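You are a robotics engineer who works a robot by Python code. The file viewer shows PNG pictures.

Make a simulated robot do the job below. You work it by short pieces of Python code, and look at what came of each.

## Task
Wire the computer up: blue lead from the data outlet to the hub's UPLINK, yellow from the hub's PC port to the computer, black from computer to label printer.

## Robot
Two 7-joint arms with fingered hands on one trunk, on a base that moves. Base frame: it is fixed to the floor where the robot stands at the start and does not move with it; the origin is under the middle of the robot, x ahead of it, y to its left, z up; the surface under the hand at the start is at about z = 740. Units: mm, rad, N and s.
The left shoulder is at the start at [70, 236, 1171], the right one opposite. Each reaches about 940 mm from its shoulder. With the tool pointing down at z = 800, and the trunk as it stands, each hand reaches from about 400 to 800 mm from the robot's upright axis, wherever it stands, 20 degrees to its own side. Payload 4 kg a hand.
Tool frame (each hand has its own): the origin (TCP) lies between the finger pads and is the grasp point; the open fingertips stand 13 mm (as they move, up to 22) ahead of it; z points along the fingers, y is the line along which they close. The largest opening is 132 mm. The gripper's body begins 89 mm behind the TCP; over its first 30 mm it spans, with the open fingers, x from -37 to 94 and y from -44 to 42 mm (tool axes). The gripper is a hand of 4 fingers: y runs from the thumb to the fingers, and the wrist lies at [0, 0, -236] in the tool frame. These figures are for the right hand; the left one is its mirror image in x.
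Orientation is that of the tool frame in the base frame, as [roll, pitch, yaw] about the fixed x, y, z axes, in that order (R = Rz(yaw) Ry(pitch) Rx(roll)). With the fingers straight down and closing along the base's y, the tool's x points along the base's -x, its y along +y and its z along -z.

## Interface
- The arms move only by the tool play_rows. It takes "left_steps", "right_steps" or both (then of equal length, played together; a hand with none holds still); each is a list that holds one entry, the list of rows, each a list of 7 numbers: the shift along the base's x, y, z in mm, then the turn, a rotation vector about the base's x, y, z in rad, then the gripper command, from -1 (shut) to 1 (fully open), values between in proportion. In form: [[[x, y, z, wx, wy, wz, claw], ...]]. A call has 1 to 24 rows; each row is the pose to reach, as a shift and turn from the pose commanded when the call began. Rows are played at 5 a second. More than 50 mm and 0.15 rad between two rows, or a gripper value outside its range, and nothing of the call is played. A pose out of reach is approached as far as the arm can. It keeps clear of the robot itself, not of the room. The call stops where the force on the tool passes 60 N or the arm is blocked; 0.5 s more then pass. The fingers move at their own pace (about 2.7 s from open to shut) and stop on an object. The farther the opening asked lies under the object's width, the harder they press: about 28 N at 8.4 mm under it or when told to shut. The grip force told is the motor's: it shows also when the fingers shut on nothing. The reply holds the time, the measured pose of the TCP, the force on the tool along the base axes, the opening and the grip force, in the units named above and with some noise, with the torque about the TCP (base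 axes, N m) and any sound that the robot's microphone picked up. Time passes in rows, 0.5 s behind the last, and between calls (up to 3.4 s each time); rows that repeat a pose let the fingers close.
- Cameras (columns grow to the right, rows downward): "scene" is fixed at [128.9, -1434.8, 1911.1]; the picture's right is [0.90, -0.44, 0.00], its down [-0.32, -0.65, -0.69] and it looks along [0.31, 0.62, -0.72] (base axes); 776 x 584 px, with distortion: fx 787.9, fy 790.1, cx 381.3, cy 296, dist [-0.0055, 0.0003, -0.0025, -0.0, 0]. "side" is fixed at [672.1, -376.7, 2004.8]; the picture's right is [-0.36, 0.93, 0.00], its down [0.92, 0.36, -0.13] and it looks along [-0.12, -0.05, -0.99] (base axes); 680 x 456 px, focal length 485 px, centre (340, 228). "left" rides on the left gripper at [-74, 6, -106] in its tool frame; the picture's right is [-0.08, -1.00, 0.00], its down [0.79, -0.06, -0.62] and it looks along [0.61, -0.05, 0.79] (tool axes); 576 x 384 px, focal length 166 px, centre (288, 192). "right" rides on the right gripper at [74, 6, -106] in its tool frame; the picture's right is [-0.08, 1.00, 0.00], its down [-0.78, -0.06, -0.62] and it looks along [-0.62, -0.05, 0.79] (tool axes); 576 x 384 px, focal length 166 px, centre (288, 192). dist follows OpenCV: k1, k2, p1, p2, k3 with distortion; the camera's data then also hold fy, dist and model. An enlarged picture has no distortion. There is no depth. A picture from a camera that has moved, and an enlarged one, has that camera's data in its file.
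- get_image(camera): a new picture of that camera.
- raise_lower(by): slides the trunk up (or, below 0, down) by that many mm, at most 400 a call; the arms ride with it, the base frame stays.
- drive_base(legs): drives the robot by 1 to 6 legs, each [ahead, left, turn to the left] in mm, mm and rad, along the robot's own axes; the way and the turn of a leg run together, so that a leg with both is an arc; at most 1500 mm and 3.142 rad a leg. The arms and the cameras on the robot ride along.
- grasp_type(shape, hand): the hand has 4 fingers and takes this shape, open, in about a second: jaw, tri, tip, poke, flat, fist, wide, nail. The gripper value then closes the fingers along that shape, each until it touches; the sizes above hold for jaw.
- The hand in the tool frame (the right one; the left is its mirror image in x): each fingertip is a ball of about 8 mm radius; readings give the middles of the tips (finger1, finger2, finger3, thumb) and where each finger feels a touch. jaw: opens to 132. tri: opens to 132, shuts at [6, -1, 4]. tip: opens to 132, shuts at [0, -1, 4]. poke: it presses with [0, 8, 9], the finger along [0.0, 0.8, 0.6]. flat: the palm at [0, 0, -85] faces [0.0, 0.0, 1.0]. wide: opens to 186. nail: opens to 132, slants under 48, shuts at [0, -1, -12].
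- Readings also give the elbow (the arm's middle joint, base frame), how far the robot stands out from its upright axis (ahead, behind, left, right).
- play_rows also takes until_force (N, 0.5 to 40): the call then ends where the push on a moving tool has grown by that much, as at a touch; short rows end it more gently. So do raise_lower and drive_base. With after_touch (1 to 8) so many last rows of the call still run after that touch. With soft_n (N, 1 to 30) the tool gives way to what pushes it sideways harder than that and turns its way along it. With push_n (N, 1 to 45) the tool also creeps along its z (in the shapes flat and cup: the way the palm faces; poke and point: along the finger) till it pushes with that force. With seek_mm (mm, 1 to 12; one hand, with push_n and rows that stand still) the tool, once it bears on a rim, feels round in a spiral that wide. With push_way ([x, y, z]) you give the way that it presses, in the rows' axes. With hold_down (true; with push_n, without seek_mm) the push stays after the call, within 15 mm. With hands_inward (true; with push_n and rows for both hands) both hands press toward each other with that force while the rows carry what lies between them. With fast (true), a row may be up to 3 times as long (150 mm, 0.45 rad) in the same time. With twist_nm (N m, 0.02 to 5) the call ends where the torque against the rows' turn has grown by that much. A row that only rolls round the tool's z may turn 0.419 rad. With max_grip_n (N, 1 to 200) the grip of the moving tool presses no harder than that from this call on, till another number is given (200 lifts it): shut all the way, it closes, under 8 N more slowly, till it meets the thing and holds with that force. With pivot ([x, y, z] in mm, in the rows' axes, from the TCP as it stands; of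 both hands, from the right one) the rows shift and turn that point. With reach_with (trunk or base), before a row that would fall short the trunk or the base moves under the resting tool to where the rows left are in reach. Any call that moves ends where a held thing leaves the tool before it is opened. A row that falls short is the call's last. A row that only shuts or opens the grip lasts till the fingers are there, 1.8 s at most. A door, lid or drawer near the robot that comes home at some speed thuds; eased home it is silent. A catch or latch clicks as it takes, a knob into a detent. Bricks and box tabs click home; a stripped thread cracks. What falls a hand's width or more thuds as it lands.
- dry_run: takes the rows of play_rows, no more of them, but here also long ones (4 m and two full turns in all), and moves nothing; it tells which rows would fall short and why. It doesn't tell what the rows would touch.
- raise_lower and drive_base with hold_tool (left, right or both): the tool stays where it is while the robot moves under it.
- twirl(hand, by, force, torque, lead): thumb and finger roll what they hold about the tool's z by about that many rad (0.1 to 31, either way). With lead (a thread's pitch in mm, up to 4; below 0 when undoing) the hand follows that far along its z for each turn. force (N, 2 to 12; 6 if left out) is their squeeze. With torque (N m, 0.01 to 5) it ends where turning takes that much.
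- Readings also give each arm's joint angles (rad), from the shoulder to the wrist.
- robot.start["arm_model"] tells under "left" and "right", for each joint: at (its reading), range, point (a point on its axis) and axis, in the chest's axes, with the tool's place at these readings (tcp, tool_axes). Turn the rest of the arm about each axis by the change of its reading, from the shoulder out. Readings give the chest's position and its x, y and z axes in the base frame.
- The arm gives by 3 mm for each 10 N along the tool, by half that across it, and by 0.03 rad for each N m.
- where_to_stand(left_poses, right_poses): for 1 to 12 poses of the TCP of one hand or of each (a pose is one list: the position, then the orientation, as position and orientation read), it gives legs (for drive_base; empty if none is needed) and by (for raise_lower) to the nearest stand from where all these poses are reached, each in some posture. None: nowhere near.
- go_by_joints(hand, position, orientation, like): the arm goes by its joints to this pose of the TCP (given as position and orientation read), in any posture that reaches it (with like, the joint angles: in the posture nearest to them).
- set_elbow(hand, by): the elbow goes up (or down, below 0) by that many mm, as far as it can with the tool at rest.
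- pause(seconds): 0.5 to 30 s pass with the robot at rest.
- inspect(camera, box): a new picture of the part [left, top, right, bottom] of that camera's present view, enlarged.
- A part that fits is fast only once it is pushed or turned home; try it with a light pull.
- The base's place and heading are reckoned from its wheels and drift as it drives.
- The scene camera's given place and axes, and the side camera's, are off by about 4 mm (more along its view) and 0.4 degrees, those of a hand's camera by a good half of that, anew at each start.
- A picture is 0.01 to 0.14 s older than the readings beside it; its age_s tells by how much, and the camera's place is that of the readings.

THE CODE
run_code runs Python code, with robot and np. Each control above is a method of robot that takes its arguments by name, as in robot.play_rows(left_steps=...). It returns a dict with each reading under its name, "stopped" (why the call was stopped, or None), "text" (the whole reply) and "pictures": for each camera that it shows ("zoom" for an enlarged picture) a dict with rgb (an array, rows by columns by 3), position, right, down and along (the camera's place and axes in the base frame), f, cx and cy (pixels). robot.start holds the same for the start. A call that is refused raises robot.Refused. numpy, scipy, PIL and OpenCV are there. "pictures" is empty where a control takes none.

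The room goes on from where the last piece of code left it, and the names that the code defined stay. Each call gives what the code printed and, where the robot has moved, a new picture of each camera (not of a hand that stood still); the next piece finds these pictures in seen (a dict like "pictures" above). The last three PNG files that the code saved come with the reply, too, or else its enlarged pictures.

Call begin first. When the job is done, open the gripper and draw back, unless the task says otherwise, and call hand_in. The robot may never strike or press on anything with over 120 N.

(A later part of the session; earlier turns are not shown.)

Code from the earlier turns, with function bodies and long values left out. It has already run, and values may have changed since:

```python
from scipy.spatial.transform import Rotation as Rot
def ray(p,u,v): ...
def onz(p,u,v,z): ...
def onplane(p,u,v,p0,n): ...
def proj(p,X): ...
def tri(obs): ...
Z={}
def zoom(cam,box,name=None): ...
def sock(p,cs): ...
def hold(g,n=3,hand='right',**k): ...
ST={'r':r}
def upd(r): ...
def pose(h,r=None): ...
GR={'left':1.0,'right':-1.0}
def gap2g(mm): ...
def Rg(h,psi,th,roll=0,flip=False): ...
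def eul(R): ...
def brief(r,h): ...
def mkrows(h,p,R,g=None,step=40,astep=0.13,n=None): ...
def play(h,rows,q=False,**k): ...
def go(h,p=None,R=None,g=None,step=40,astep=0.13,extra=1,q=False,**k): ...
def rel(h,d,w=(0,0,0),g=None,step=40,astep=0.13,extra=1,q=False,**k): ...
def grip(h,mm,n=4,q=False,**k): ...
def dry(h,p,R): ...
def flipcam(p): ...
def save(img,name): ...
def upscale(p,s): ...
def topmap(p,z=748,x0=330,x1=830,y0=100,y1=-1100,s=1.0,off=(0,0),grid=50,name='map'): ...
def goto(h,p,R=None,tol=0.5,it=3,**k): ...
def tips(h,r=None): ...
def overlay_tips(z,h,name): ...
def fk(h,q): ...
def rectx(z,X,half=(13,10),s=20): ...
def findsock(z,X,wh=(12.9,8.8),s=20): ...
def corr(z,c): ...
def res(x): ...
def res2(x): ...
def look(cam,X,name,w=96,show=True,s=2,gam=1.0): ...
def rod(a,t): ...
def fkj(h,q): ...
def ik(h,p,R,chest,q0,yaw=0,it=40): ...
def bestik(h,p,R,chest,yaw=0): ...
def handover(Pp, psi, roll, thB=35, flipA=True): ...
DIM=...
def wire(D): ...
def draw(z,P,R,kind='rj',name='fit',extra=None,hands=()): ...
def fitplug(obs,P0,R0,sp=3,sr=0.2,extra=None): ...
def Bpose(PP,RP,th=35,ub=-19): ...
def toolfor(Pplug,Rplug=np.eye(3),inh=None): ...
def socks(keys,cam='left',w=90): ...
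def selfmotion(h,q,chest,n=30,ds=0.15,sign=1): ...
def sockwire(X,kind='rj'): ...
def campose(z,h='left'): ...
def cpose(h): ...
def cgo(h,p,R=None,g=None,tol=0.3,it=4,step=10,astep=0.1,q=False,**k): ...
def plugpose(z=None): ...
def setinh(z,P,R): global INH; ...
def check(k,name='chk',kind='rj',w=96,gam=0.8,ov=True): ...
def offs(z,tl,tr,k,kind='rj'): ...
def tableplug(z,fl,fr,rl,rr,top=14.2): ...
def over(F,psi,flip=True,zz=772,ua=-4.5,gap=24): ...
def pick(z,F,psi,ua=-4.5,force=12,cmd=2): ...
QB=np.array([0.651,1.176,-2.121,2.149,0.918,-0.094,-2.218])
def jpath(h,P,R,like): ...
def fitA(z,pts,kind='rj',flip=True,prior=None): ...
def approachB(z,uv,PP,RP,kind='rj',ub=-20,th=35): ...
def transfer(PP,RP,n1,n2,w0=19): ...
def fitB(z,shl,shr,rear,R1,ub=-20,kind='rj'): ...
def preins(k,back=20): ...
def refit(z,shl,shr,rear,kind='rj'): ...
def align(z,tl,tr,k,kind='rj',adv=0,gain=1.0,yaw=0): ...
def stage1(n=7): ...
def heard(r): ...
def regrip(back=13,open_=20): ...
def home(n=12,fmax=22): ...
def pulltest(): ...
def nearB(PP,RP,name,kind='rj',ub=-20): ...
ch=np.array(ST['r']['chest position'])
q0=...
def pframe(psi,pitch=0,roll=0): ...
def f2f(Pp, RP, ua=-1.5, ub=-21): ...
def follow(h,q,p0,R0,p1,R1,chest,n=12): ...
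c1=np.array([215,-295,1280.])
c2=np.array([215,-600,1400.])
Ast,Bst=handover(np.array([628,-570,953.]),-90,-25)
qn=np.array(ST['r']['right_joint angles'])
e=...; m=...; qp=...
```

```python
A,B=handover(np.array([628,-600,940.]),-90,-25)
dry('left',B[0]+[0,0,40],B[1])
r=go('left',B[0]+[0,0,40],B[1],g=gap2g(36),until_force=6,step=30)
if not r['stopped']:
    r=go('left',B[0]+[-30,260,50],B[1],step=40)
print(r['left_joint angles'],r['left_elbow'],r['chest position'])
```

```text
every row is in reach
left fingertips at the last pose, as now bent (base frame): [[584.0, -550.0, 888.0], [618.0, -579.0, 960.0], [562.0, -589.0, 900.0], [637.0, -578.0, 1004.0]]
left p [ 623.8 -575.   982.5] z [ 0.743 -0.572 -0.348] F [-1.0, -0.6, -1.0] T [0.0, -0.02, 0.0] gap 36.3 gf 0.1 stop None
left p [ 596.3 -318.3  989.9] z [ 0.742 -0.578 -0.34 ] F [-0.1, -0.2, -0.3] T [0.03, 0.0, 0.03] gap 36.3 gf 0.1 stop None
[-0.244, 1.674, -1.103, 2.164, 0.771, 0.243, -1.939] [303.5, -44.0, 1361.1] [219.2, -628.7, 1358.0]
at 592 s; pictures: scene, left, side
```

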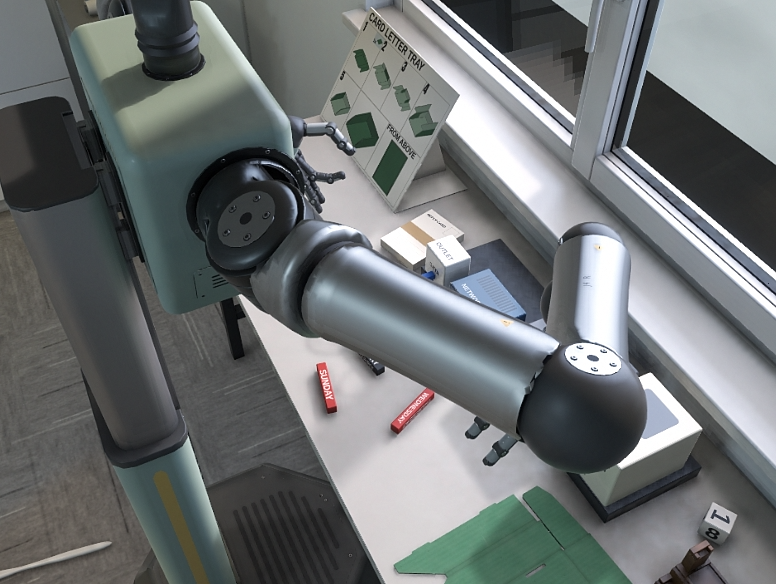

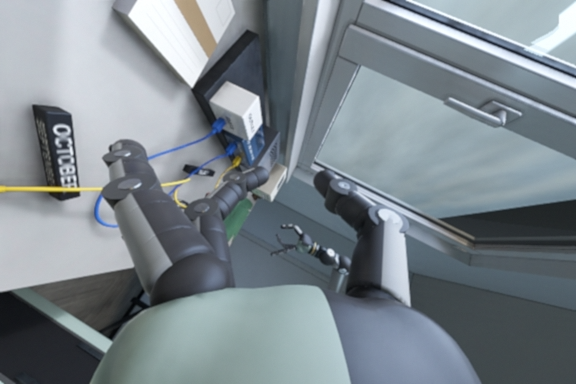

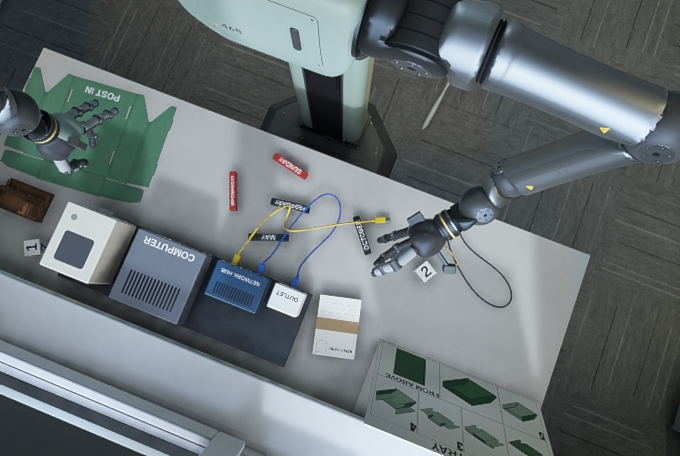

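```python
print(ST['r']['robot x, y, heading'])
r=upd(robot.drive_base(legs=[[0,290,0]]));print(r['stopped'],r['robot x, y, heading'],r['chest position'])
r=upd(robot.grasp_type(shape='nail',hand='right'));GR['right']=1
dry('right',[520,-345,930],Rg('right',0,0))
r=go('right',[520,-345,930],Rg('right',0,0),g=gap2g(26),until_force=6)
z1=look('right',np.array([460,-340,748.]),'y1',w=140,s=1)
print(r['right_joint angles'])
```

```text
[215.7, -625.0, -0.002]
None [217.2, -344.2, -0.003] [219.1, -338.8, 1357.0]
every row is in reach
right fingertips at the last pose, as now bent (base frame): [[498.0, -243.0, 943.0], [522.0, -273.0, 925.0], [544.0, -244.0, 943.0], [522.0, -419.0, 926.0]]
right p [ 521.5 -345.   929.9] z [-0.005 -0.004 -1.   ] F [0.5, 0.5, -0.4] T [0.03, -0.01, -0.01] gap 25.9 gf 0.0 stop None
[1.574, 0.103, -1.963, 2.14, -1.234, -0.204, 1.995]
at 612 s; pictures: scene, right, left, side, v114_y1.png
```

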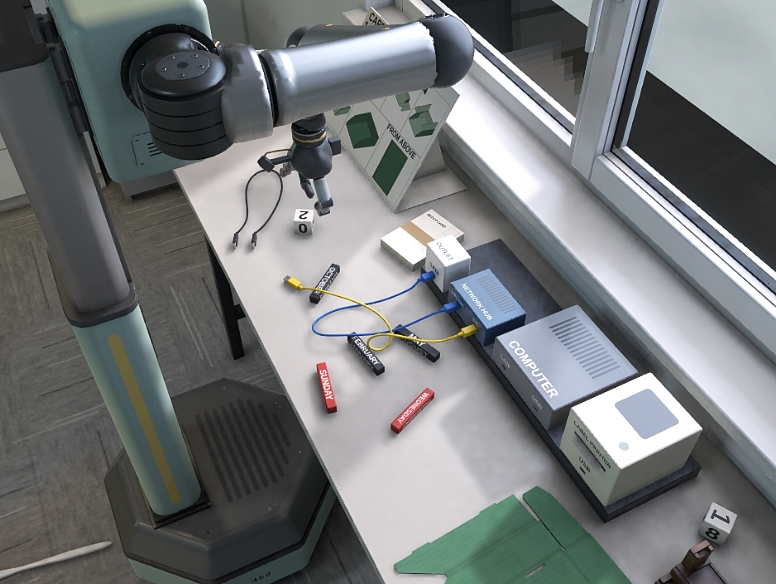

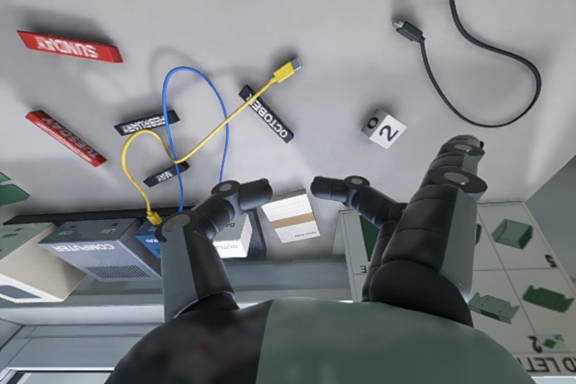

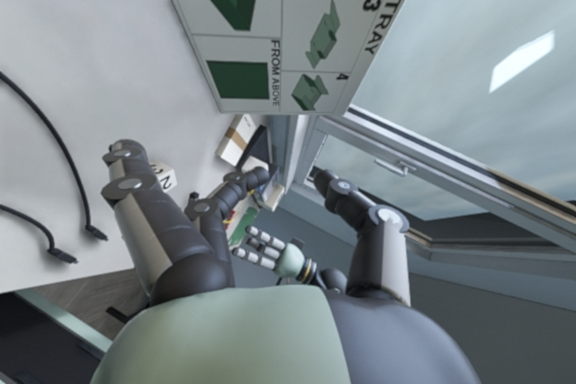

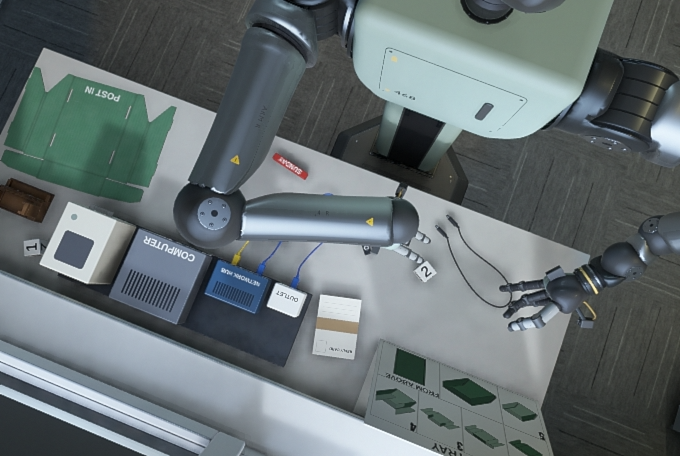

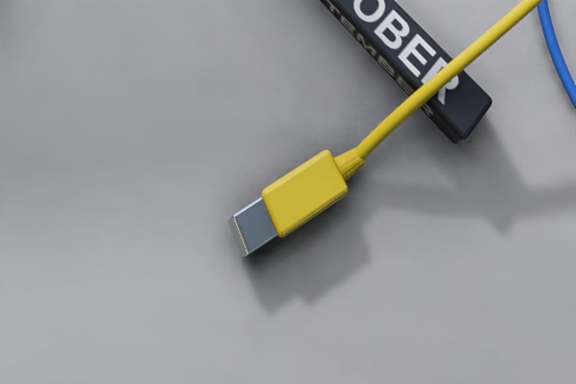

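```python
print(list(Z.keys()))
F,psi=tableplug(z1,(278,234),(263,195),(346,190),(329,151),top=11.6)
r=go('right',[F[0]+5,F[1]-5,800],Rg('right',psi+180,0),until_force=4,step=20,extra=3)
z2=look('right',F,'y2',w=96,s=2)
print(r['right_joint angles'])
```

```text
['s_yb', 's_bl', 't_yb', 't_bl', 't_hub', 't_pc', 's_so1', 's_so2', 's_so3', 'r1', 'l1', 'floor', 'floor2', 'floor3', 'a_so', 'a_bl', 'b_so', 'b_bl', 'c1', 'c2', 'c3', 'tmp', 'd1', 'd2', 'd3', 'd4', 'd5', 'd6', 'd7', 'd8', 'd9', 'd10', 'e1', 'e2', 'e3', 'e4', 'e5', 'e6', 'f1', 'f2', 'f3', 'f4', 'f5', 'f6', 'f7', 'f8', 'g1', 'g2', 'h1', 'i1', 'i2', 'i3', 'i4', 'i5', 'i6', 'i7', 'i8', 'i9', 'j1', 'j2', 'j3', 'j4', 'j5', 'j6', 'j7', 'k1', 'k2', 'k3', 'k4', 'l2', 'l3', 'l4', 'm1', 'm2', 'n1', 'n2', 'n3', 'n4', 'n5', 'n6', 'n7', 'n8', 'o1', 'o2', 'p1', 'p2', 'p3', 'p4', 'p5', 'p6', 'p7', 'p8', 'p9', 'q1', 'q2', 'q3', 'q4', 'r2', 'r3', 's1', 's2', 's3', 's4', 's5', 's6', 'pcdone', 'sd', 'nail15', 'nail15s', 'y1']
front [ 456.656 -336.123  751.1  ] psi 113.0 L 25.8 T 11.5
right p [ 461.8 -342.   801.9] z [ 0.001 -0.006 -1.   ] F [-0.1, 0.17, -0.01] T [-0.04, -0.01, 0.05] gap 25.9 gf 0.2 stop None
[1.107, 0.101, -2.0, 1.93, -1.295, -0.597, 3.016]
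at 618 s; pictures: scene, right, side, v115_y2.png
```

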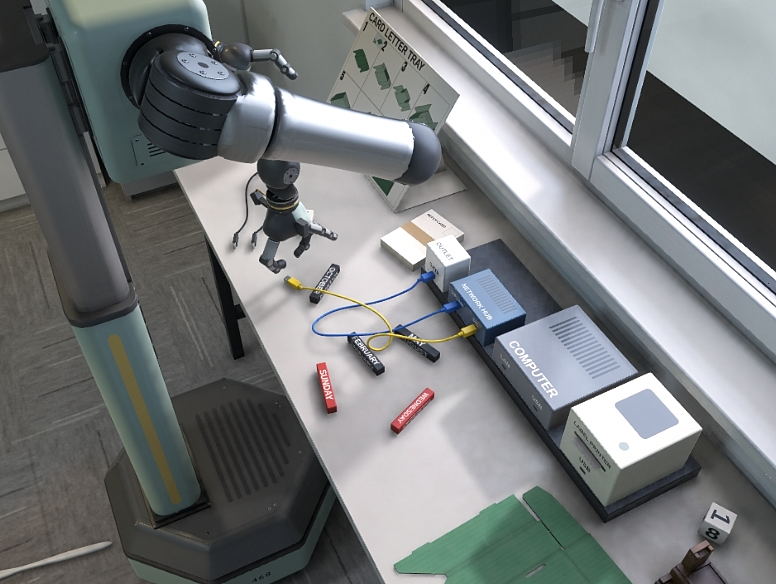

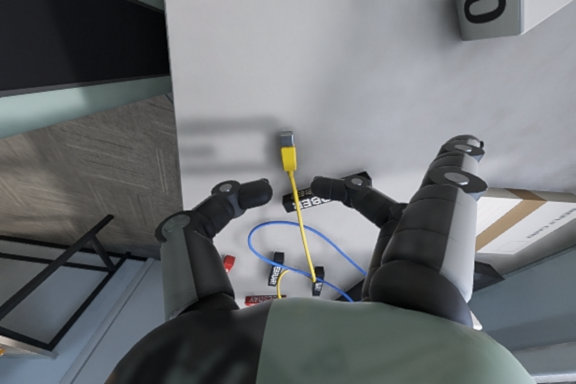

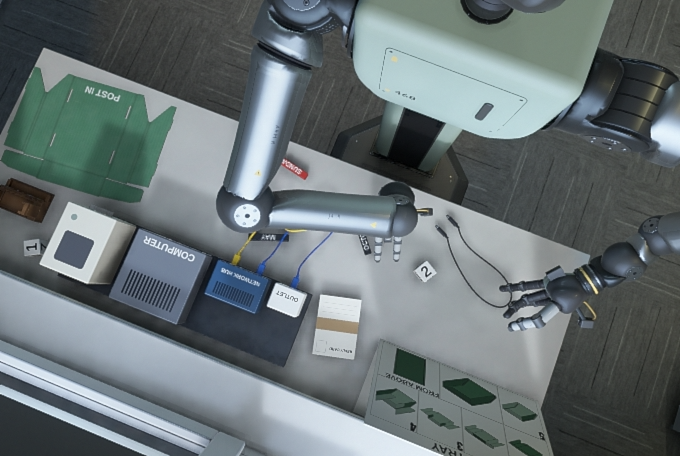

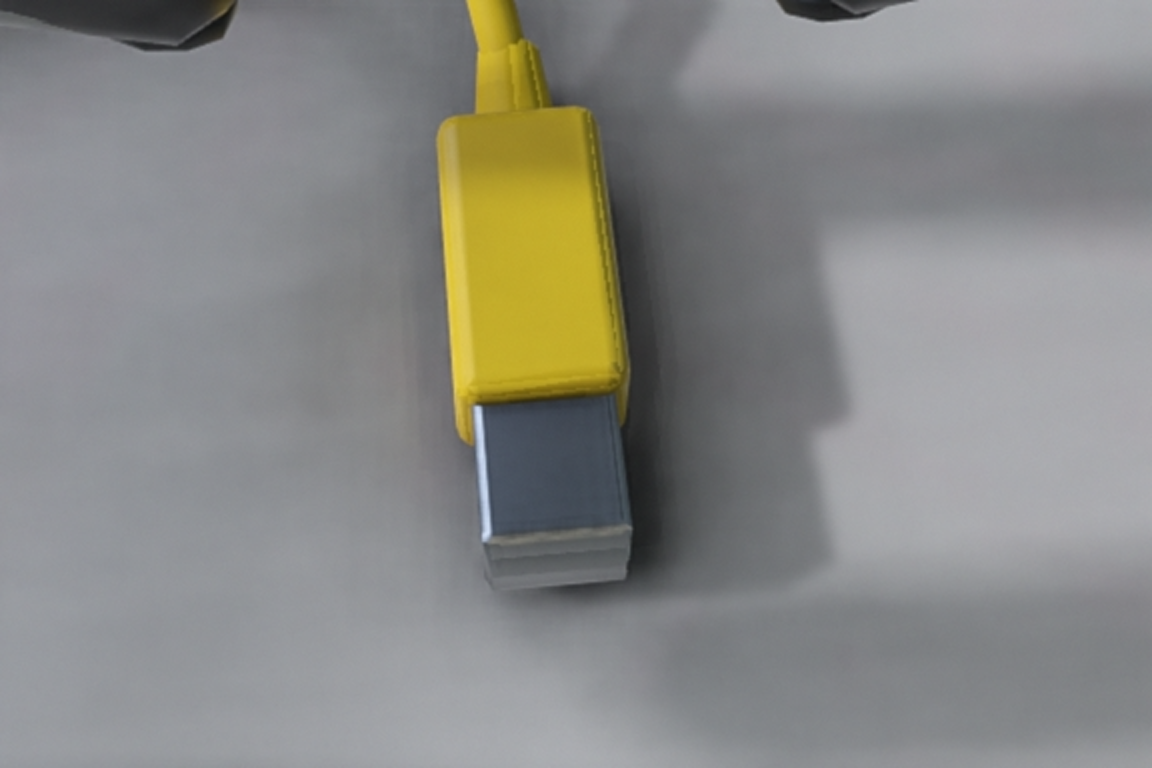

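```python
D=DIM['rj'];w,t,Ls,Ln,wt,tt=[D[k] for k in('w','t','Ls','Ln','wt','tt')]
P0=F-[0,0,5.6];R0=pframe(psi)
# which side is picture-left?
print(proj(z2,P0+R0@[0,7,6]),proj(z2,P0+R0@[0,-7,6]))
ob=[(z2,(0,-w,t),(475,403)),(z2,(0,w,t),(615,393)),(z2,(Ls,-w,t),(483,541)),(z2,(Ls,w,t),(632,526)),(z2,(-25.6,-7.1,5.6),(443,119)),(z2,(-25.6,7.1,5.6),(592,108)),(z2,(Ln,-wt,-tt),(494,589)),(z2,(Ln,wt,-tt),(626,578))]
ob1=[(z1,(-0.4,7.1,5.6),(278,230)),(z1,(-0.4,-7.1,5.6),(262,193)),(z1,(-25.6,7.1,5.6),(346,189)),(z1,(-25.6,-7.1,5.6),(329,150))]
PPy,RPy=fitplug(ob,P0,R0,sp=10,sr=0.3);print(PPy,Rot.from_matrix(RPy).as_euler('ZYX',degrees=True))
PPy2,RPy2=fitplug(ob+ob1,P0,R0,sp=10,sr=0.3);print(PPy2,Rot.from_matrix(RPy2).as_euler('ZYX',degrees=True))
draw(z2,PPy,RPy,name='fit');draw(upscale(z1,2),PPy,RPy,name='fit1')
```

```text
[632.421 395.401] [459.129 410.12 ]
fit rms mm 0.22799999999999998 shift [-3.26   0.224 -3.711] turn deg [0.046 3.748 0.146]
[ 457.568 -338.843  741.789] [113.14    3.748   0.051]
fit rms mm 0.6200000000000001 shift [-0.357  0.105  2.702] turn deg [ 6.006 -1.483 -0.772]
[ 456.543 -336.124  748.202] [112.144  -1.44    6.017]
at 618 s; pictures: v116_fit.png, v117_fit1.png
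```

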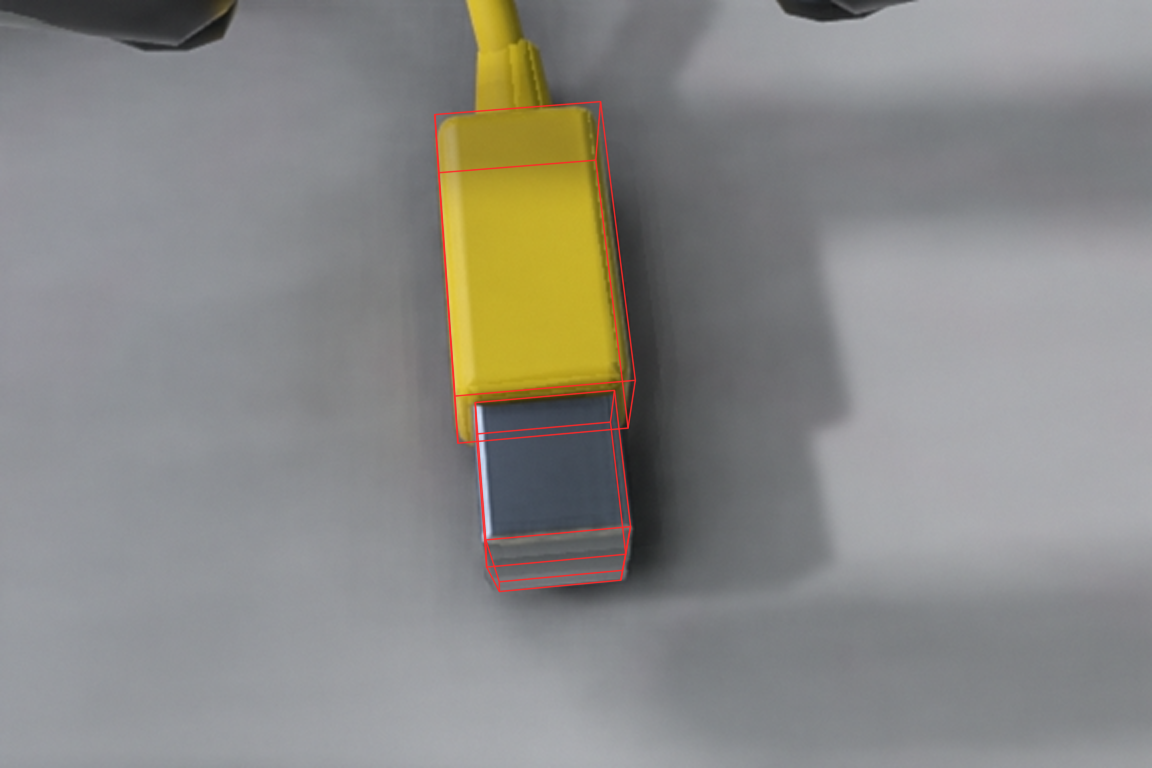

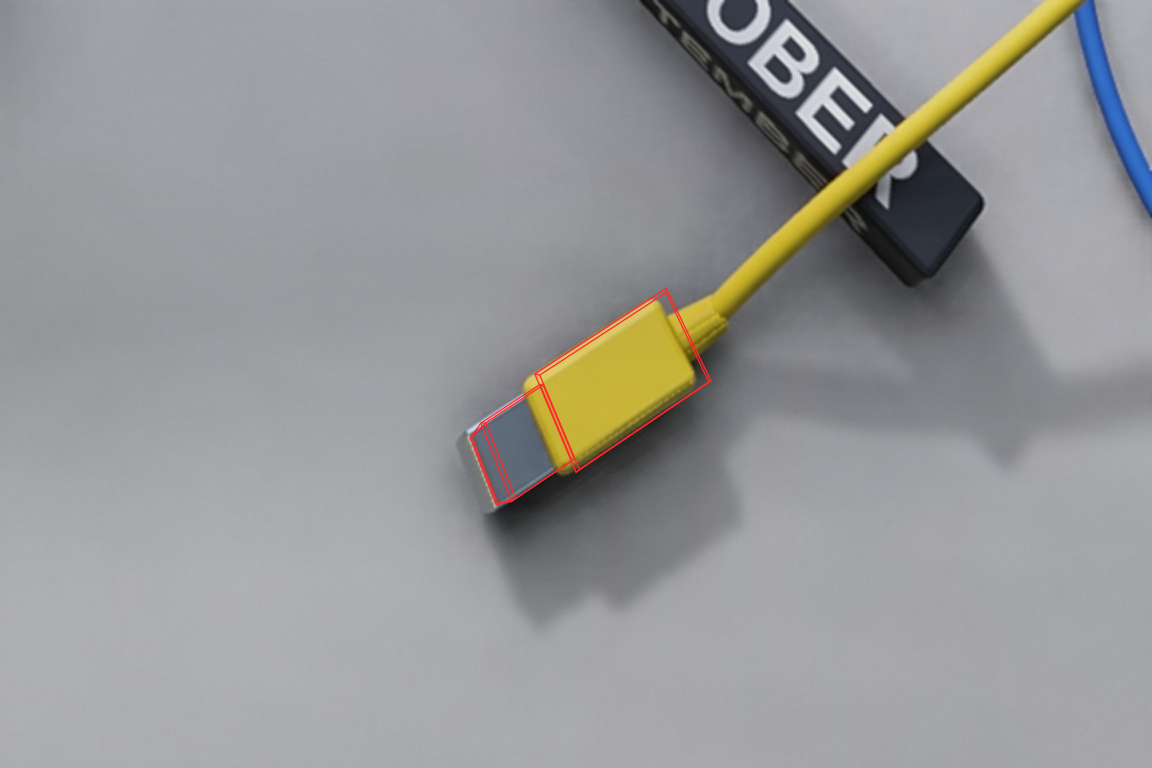

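```python
F=np.array([456.6,-336.1,751.1]);psi=113.3
r=over(F,psi,zz=756,ua=-2.5,gap=25)
z3=look('right',F,'y3',w=96,s=2,show=False)
draw(z3,F-[0,0,5.6],pframe(psi),hands=['right'],name='fit');print(r['right_joint angles'],r['right_fingertips'])
```

```text
right p [ 457.2 -338.5  751.8] z [ 0.003  0.005 -1.   ] F [0.21, 0.19, 0.04] T [0.03, 0.04, -0.02] gap 25.8 gf 0.1 stop None
[1.026, 0.106, -2.051, 1.805, -1.162, -0.654, 2.854] [[22.7, 100.5, -11.1], [0.4, 20.6, -11.0], [-22.7, 101.7, -12.0], [0.1, -21.5, -11.8]]
at 621 s; pictures: scene, right, side, v118_fit.png
```

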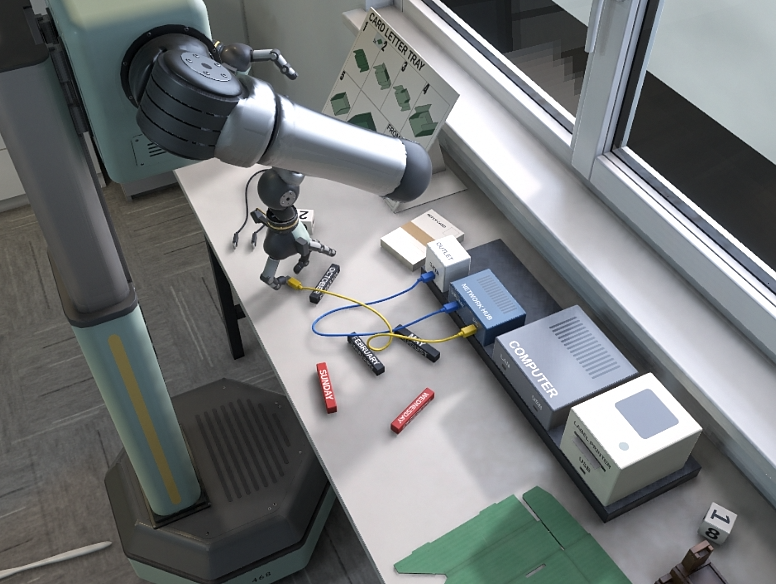

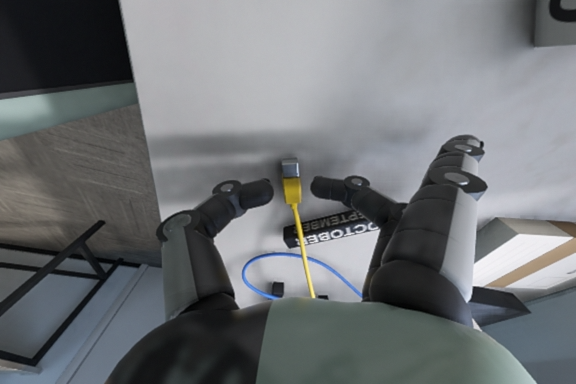

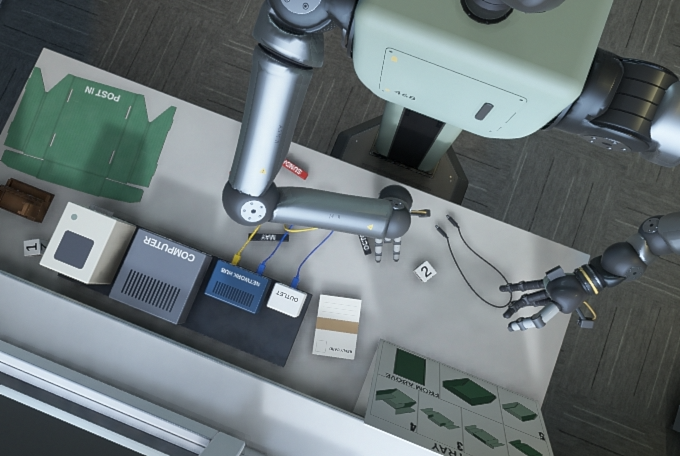

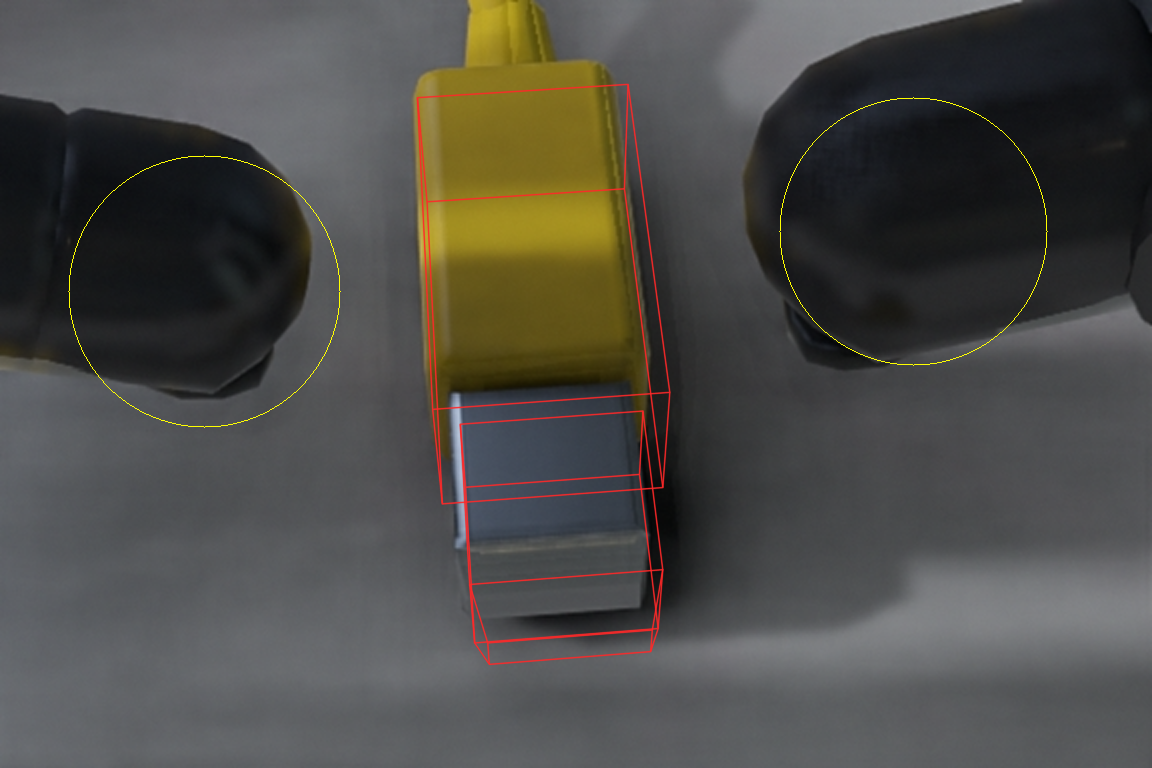

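```python
r=rel('right',[0,0,-16],step=0.9,until_force=2.0);print(r.get('right_touch'))
r=rel('right',[0,0,0.3],q=True,extra=3);print(r['right_mean force'],r.get('right_touch'))
z4=look('right',F,'y4',w=96,s=2,gam=0.7)
```

```text
right p [ 457.5 -337.9  739.7] z [ 0.003  0.005 -1.   ] F [-0.1, -1.0, 0.6] T [-0.02, -0.03, -0.01] gap 25.8 gf 0.0 stop None
None
[0.14, 0.12, -0.09] None
at 626 s; pictures: scene, right, side, v119_y4.png
```

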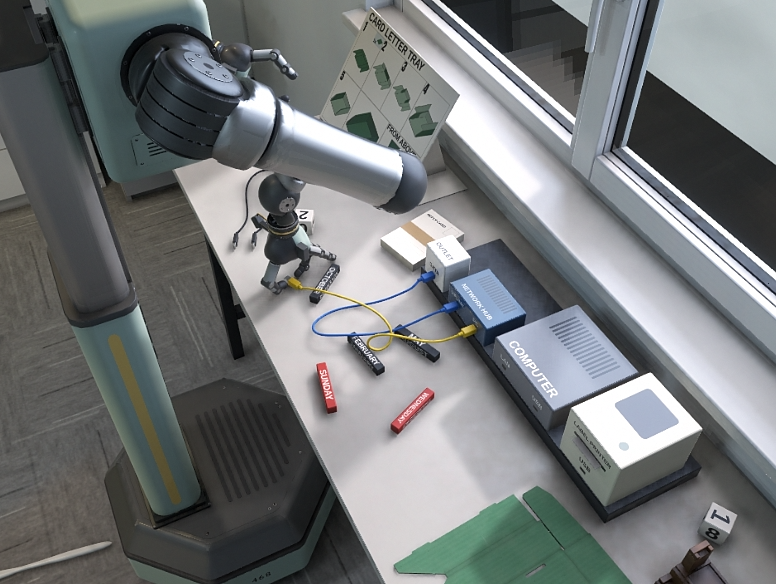

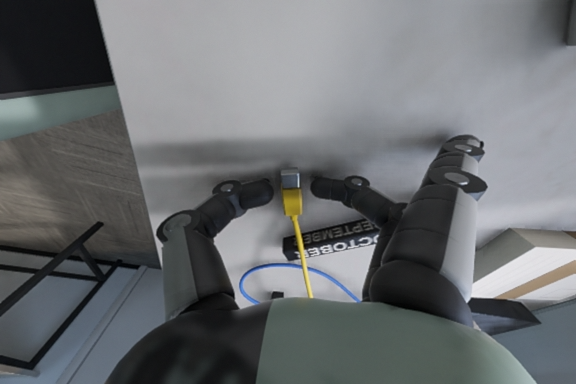

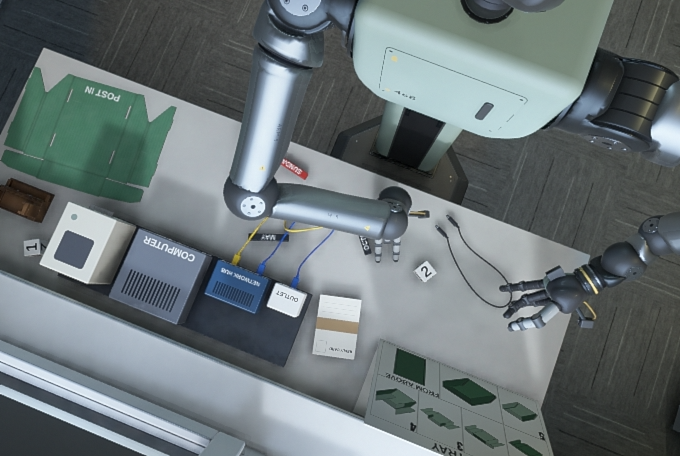

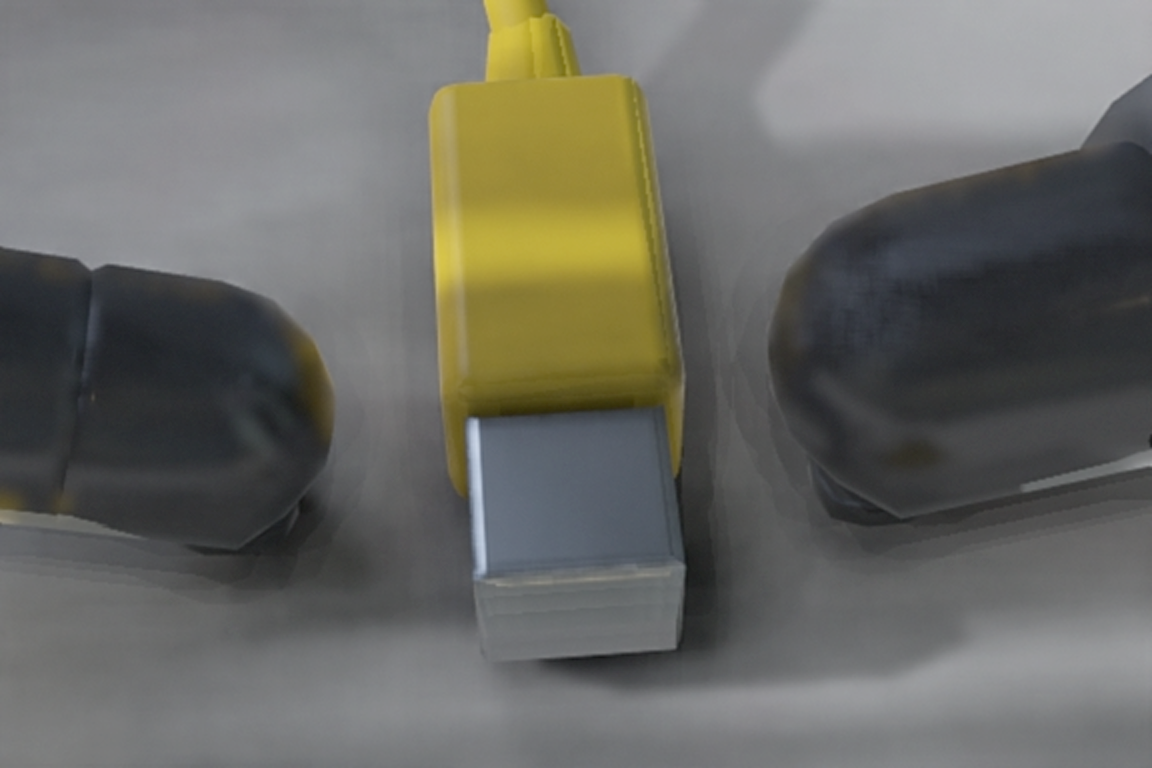

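```python
u=pframe(psi)[:,0]
r=rel('right',-2.3*u,q=True,step=1)
r=rel('right',[0,0,-6],step=0.5,until_force=2.0);print(r.get('right_touch'))
r=rel('right',[0,0,0.0],q=True,extra=3);print(r['right_mean force'],r.get('right_touch'),r['right_position'],r['right_fingertips'])
z4=look('right',F,'y4',w=96,s=2,gam=0.7)
```

```text
right p [ 458.6 -340.9  737.3] z [ 0.004  0.005 -1.   ] F [0.4, 0.6, -0.7] T [0.0, 0.01, -0.02] gap 25.0 gf 0.1 stop stopped in row 7 (right hand): the force on the tool changed by as much as was asked; the commanded pose now lies on the row's line, as far along as the tool got
   > stopped in row 7 (right hand): the force on the tool changed by as much as was asked; the commanded pose now lies on the row's line, as far along as the tool got
None
[0.31, -0.16, -0.22] None [458.5, -340.9, 737.4] [[22.7, 100.5, -11.1], [0.5, 20.2, -10.8], [-22.7, 101.7, -12.0], [0.1, -21.5, -11.8]]
at 630 s; pictures: scene, side, v120_y4.png
```

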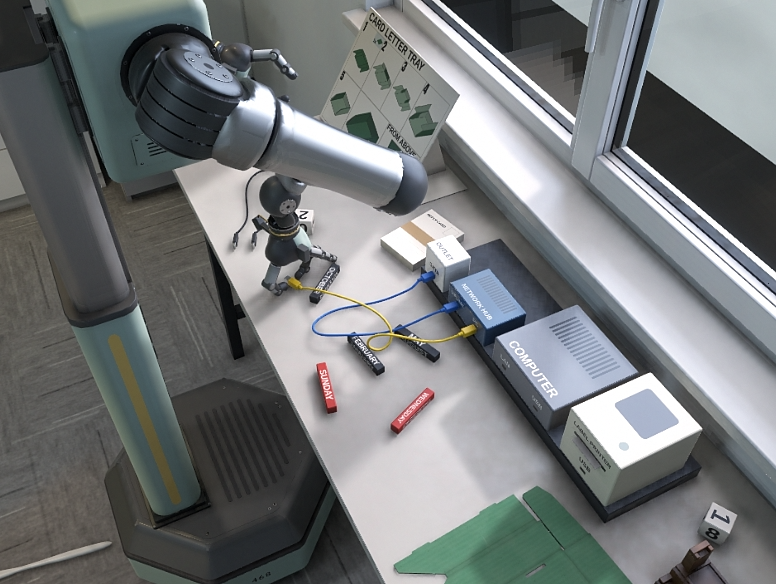

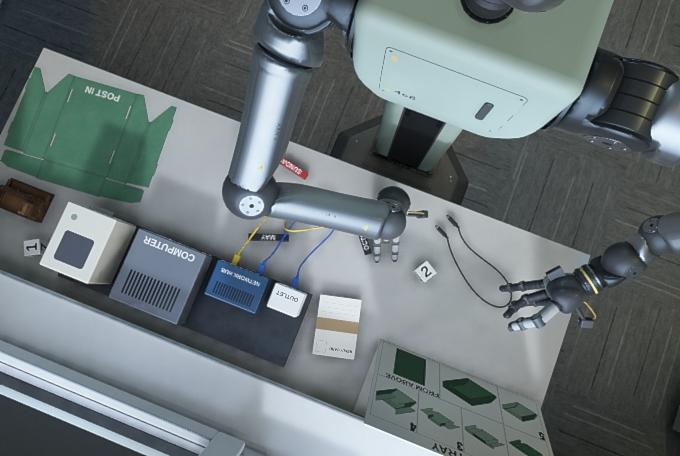

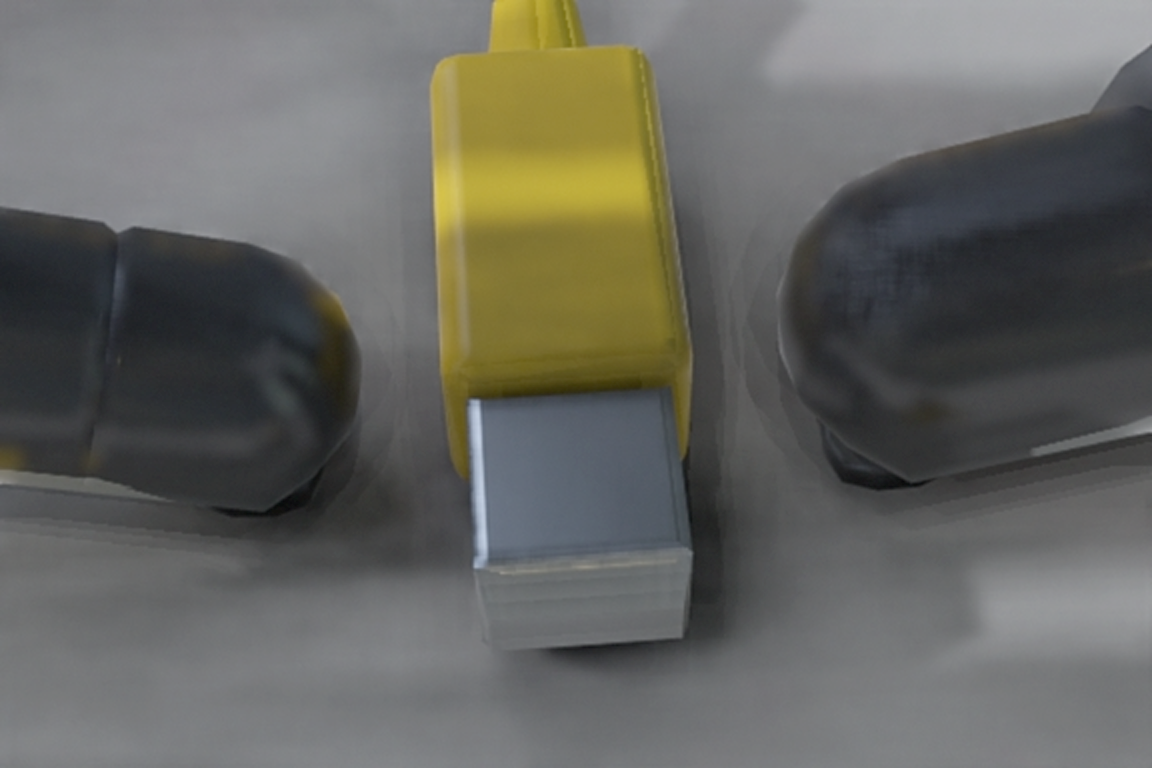

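```python
for i in range(3):
    r=rel('right',[0,0,-0.6],q=True,extra=4);Fz=r['right_mean force'][2];print(r['right_mean force'],r.get('right_touch'),r['right_position'])
    if Fz>0.7: break
r=grip('right',4,n=9,max_grip_n=12);print(r.get('right_touch'),r['right_fingertips'])
r=rel('right',[0,0,14],step=2,extra=3,until_force=4);print(r.get('right_touch'))
z5=look('right',cpose('right')[0]+[0,0,8],'y5',w=96,s=2,gam=0.7)
```

```text
[-0.33, 0.01, 1.46] [None, None, None, [0.4, -22.4, -3.2]] [458.5, -340.8, 737.0]
right p [ 460.  -340.1  737.8] z [ 0.02   0.012 -1.   ] F [0.69, 0.3, 2.81] T [0.23, -0.51, 0.03] gap 9.9 gf 11.4 stop None
[[22.6, 93.5, 1.2], [-0.3, 5.9, -10.5], [-23.4, 94.9, 1.0], [-0.3, -8.3, -12.7]] [[23.1, 95.3, -5.0], [0.4, 10.9, -11.2], [-23.3, 95.1, -5.1], [0.0, -14.5, -12.3]]
right p [ 457.2 -340.5  749.9] z [ 0.003  0.005 -1.   ] F [-0.17, -0.09, -0.01] T [0.0, 0.04, 0.0] gap 9.9 gf 12.3 stop None
[None, [-0.3, 6.0, -10.5], None, [0.4, -7.7, -13.6]]
at 635 s; pictures: scene, right, side, v121_y5.png
```

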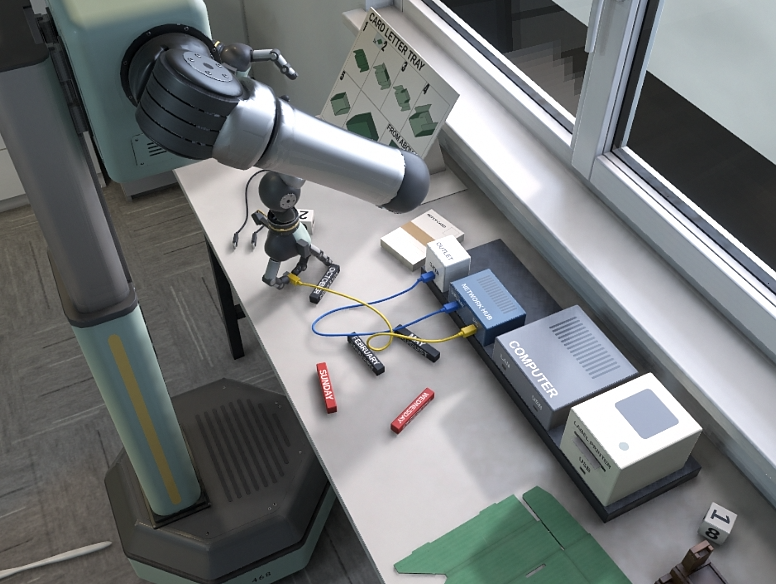

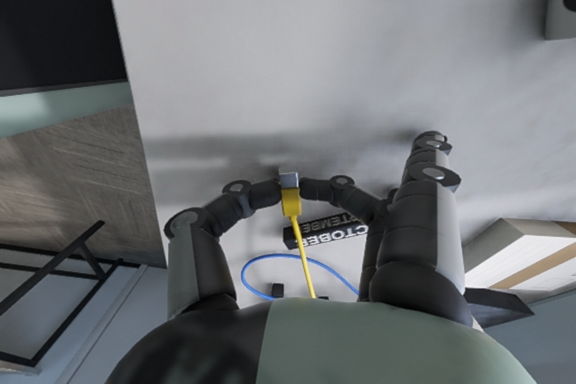

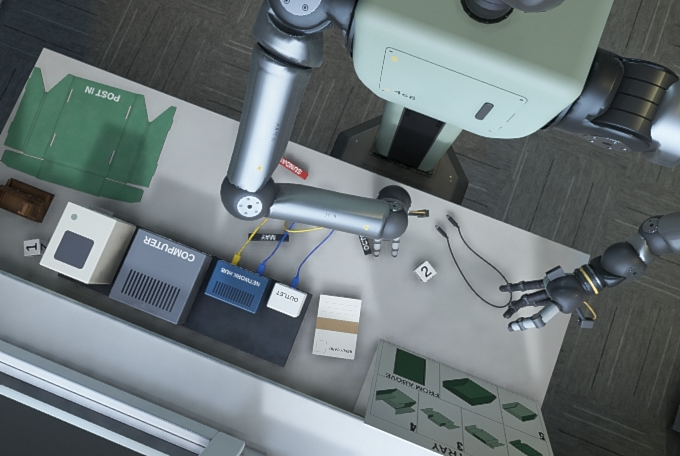

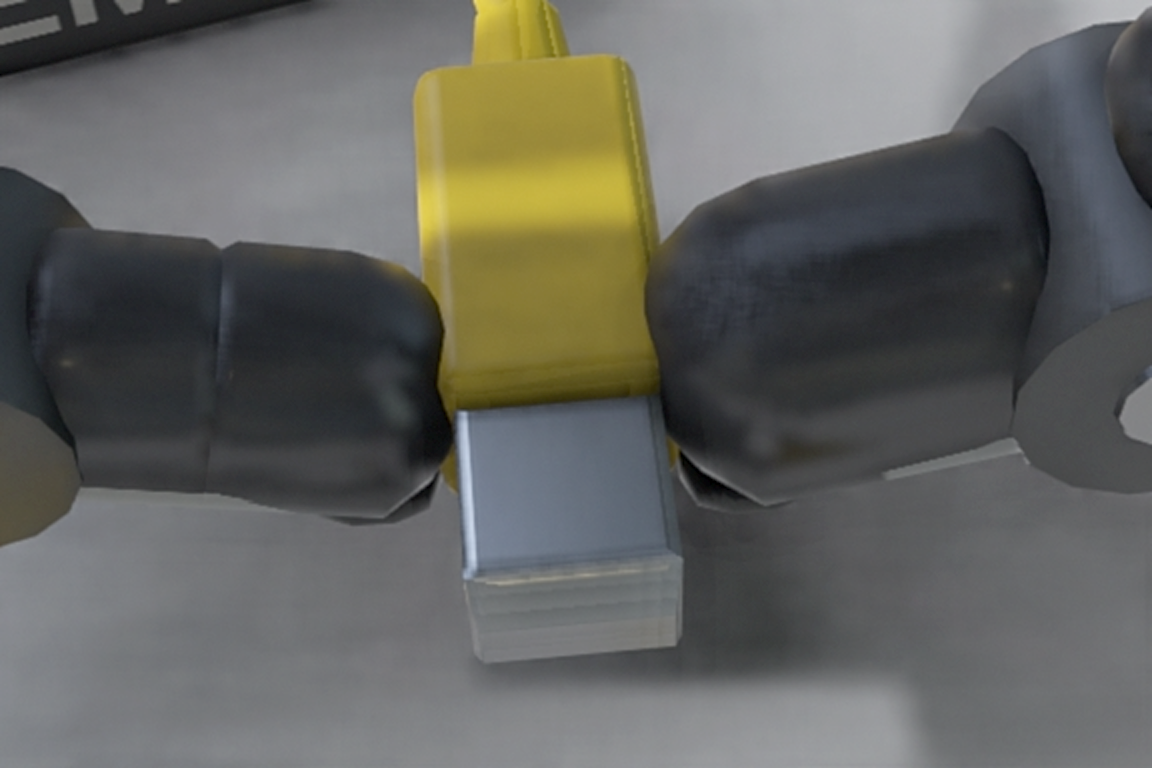

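```python
r=rel('right',[0,0,60],step=8,until_force=3,q=True)
r=go('right',[470,-380,900],Rg('right',320,0),step=10,astep=0.05,until_force=3,extra=3);print(r.get('right_touch'),r['right_joint angles'])
z=look('right',cpose('right')[0]+[0,0,8],'y6',w=96,s=1,gam=0.7)
```

```text
right p [ 471.9 -379.   899.5] z [-0.003 -0.006 -1.   ] F [-0.2, -0.48, 0.17] T [0.01, -0.01, -0.01] gap 9.9 gf 12.1 stop None
[None, [-0.7, 5.5, -10.8], None, [0.1, -9.2, -13.2]] [1.464, 0.131, -2.039, 2.257, -1.255, -0.38, 2.784]
at 642 s; pictures: scene, right, side, v122_y6.png
```

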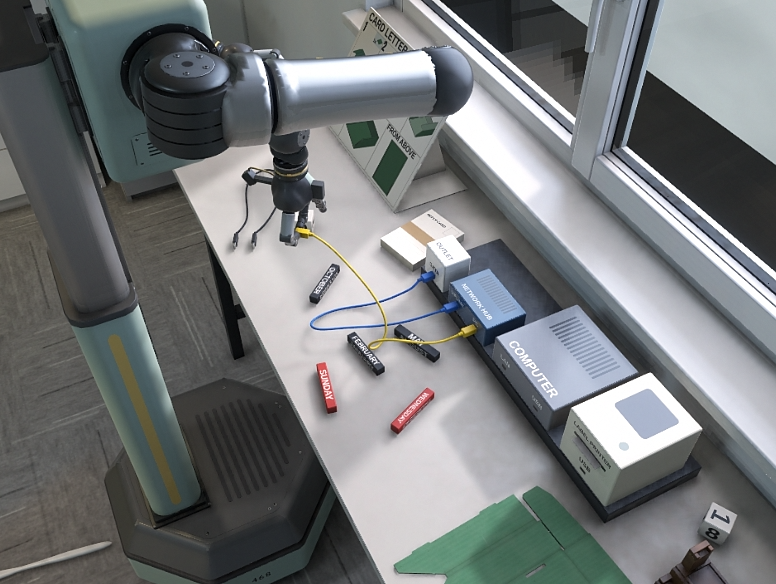

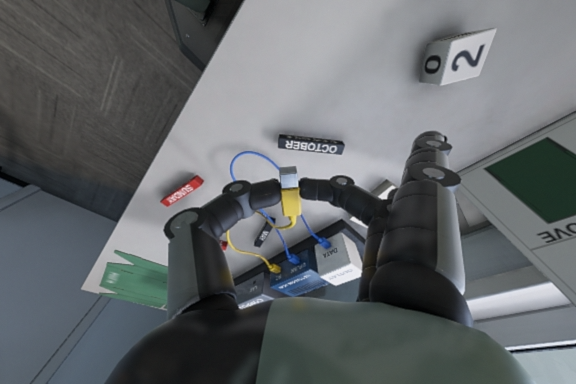

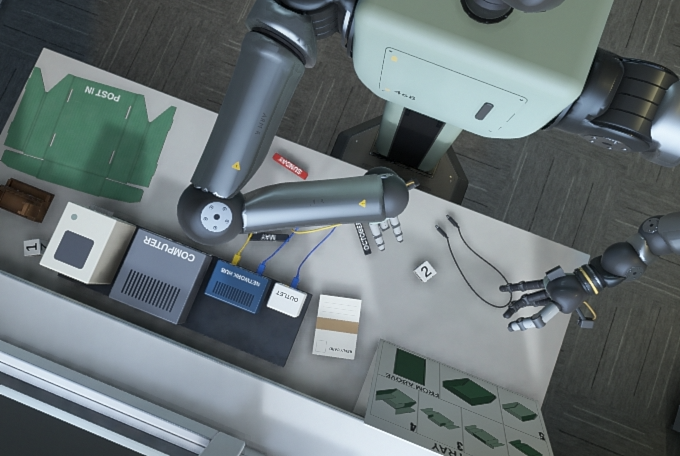

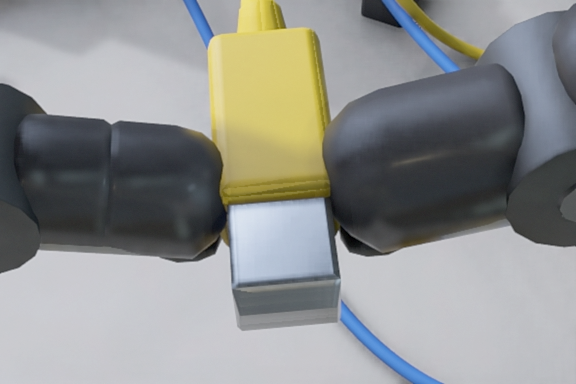

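```python
r=upd(robot.raise_lower(by=85,until_force=4));print(r['stopped'],r['chest position'],r['right_wrist_force'])
r=upd(robot.drive_base(legs=[[0,-140,0]],until_force=4));print(r['stopped'],r['robot x, y, heading'],r['right_position'],r['right_wrist_force'])
ch=np.array(r['chest position'])
RPh=pframe(197,25,85);Ah,Bh=f2f(np.array([520,ch[1]-30,1070.]),RPh)
p0,R0=cpose('right')
print(follow('right',np.array(r['right_joint angles']),p0,R0,*Ah,ch))
print(follow('left',np.array(r['left_joint angles']),*cpose('left'),*Bh,ch))
dry('right',*Ah)
```

```text
None [219.3, -337.9, 1435.5] [0.0, -0.5, -0.3]
None [214.1, -478.6, -0.002] [471.7, -517.0, 984.4] [-0.3, 0.7, 0.4]
(array([ 0.502,  0.929, -1.284,  1.799, -0.5  ,  0.904,  0.837]), np.float64(3.9382275817135387e-13), np.float64(0.11985220706980515), array([ 406.43 , -970.522, 1237.261]))
(array([ 0.628,  0.761, -1.469,  1.633, -0.333,  1.007, -2.248]), np.float64(3.314512409159136e-13), np.float64(0.33912541375786764), array([ 449.956,  -22.327, 1215.802]))
every row is in reach
right fingertips at the last pose, as now bent (base frame): [[537.0, -503.0, 1160.0], [527.0, -510.0, 1079.0], [576.0, -490.0, 1138.0], [515.0, -512.0, 1054.0]]
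at 652 s; pictures: scene, right, left, side
```

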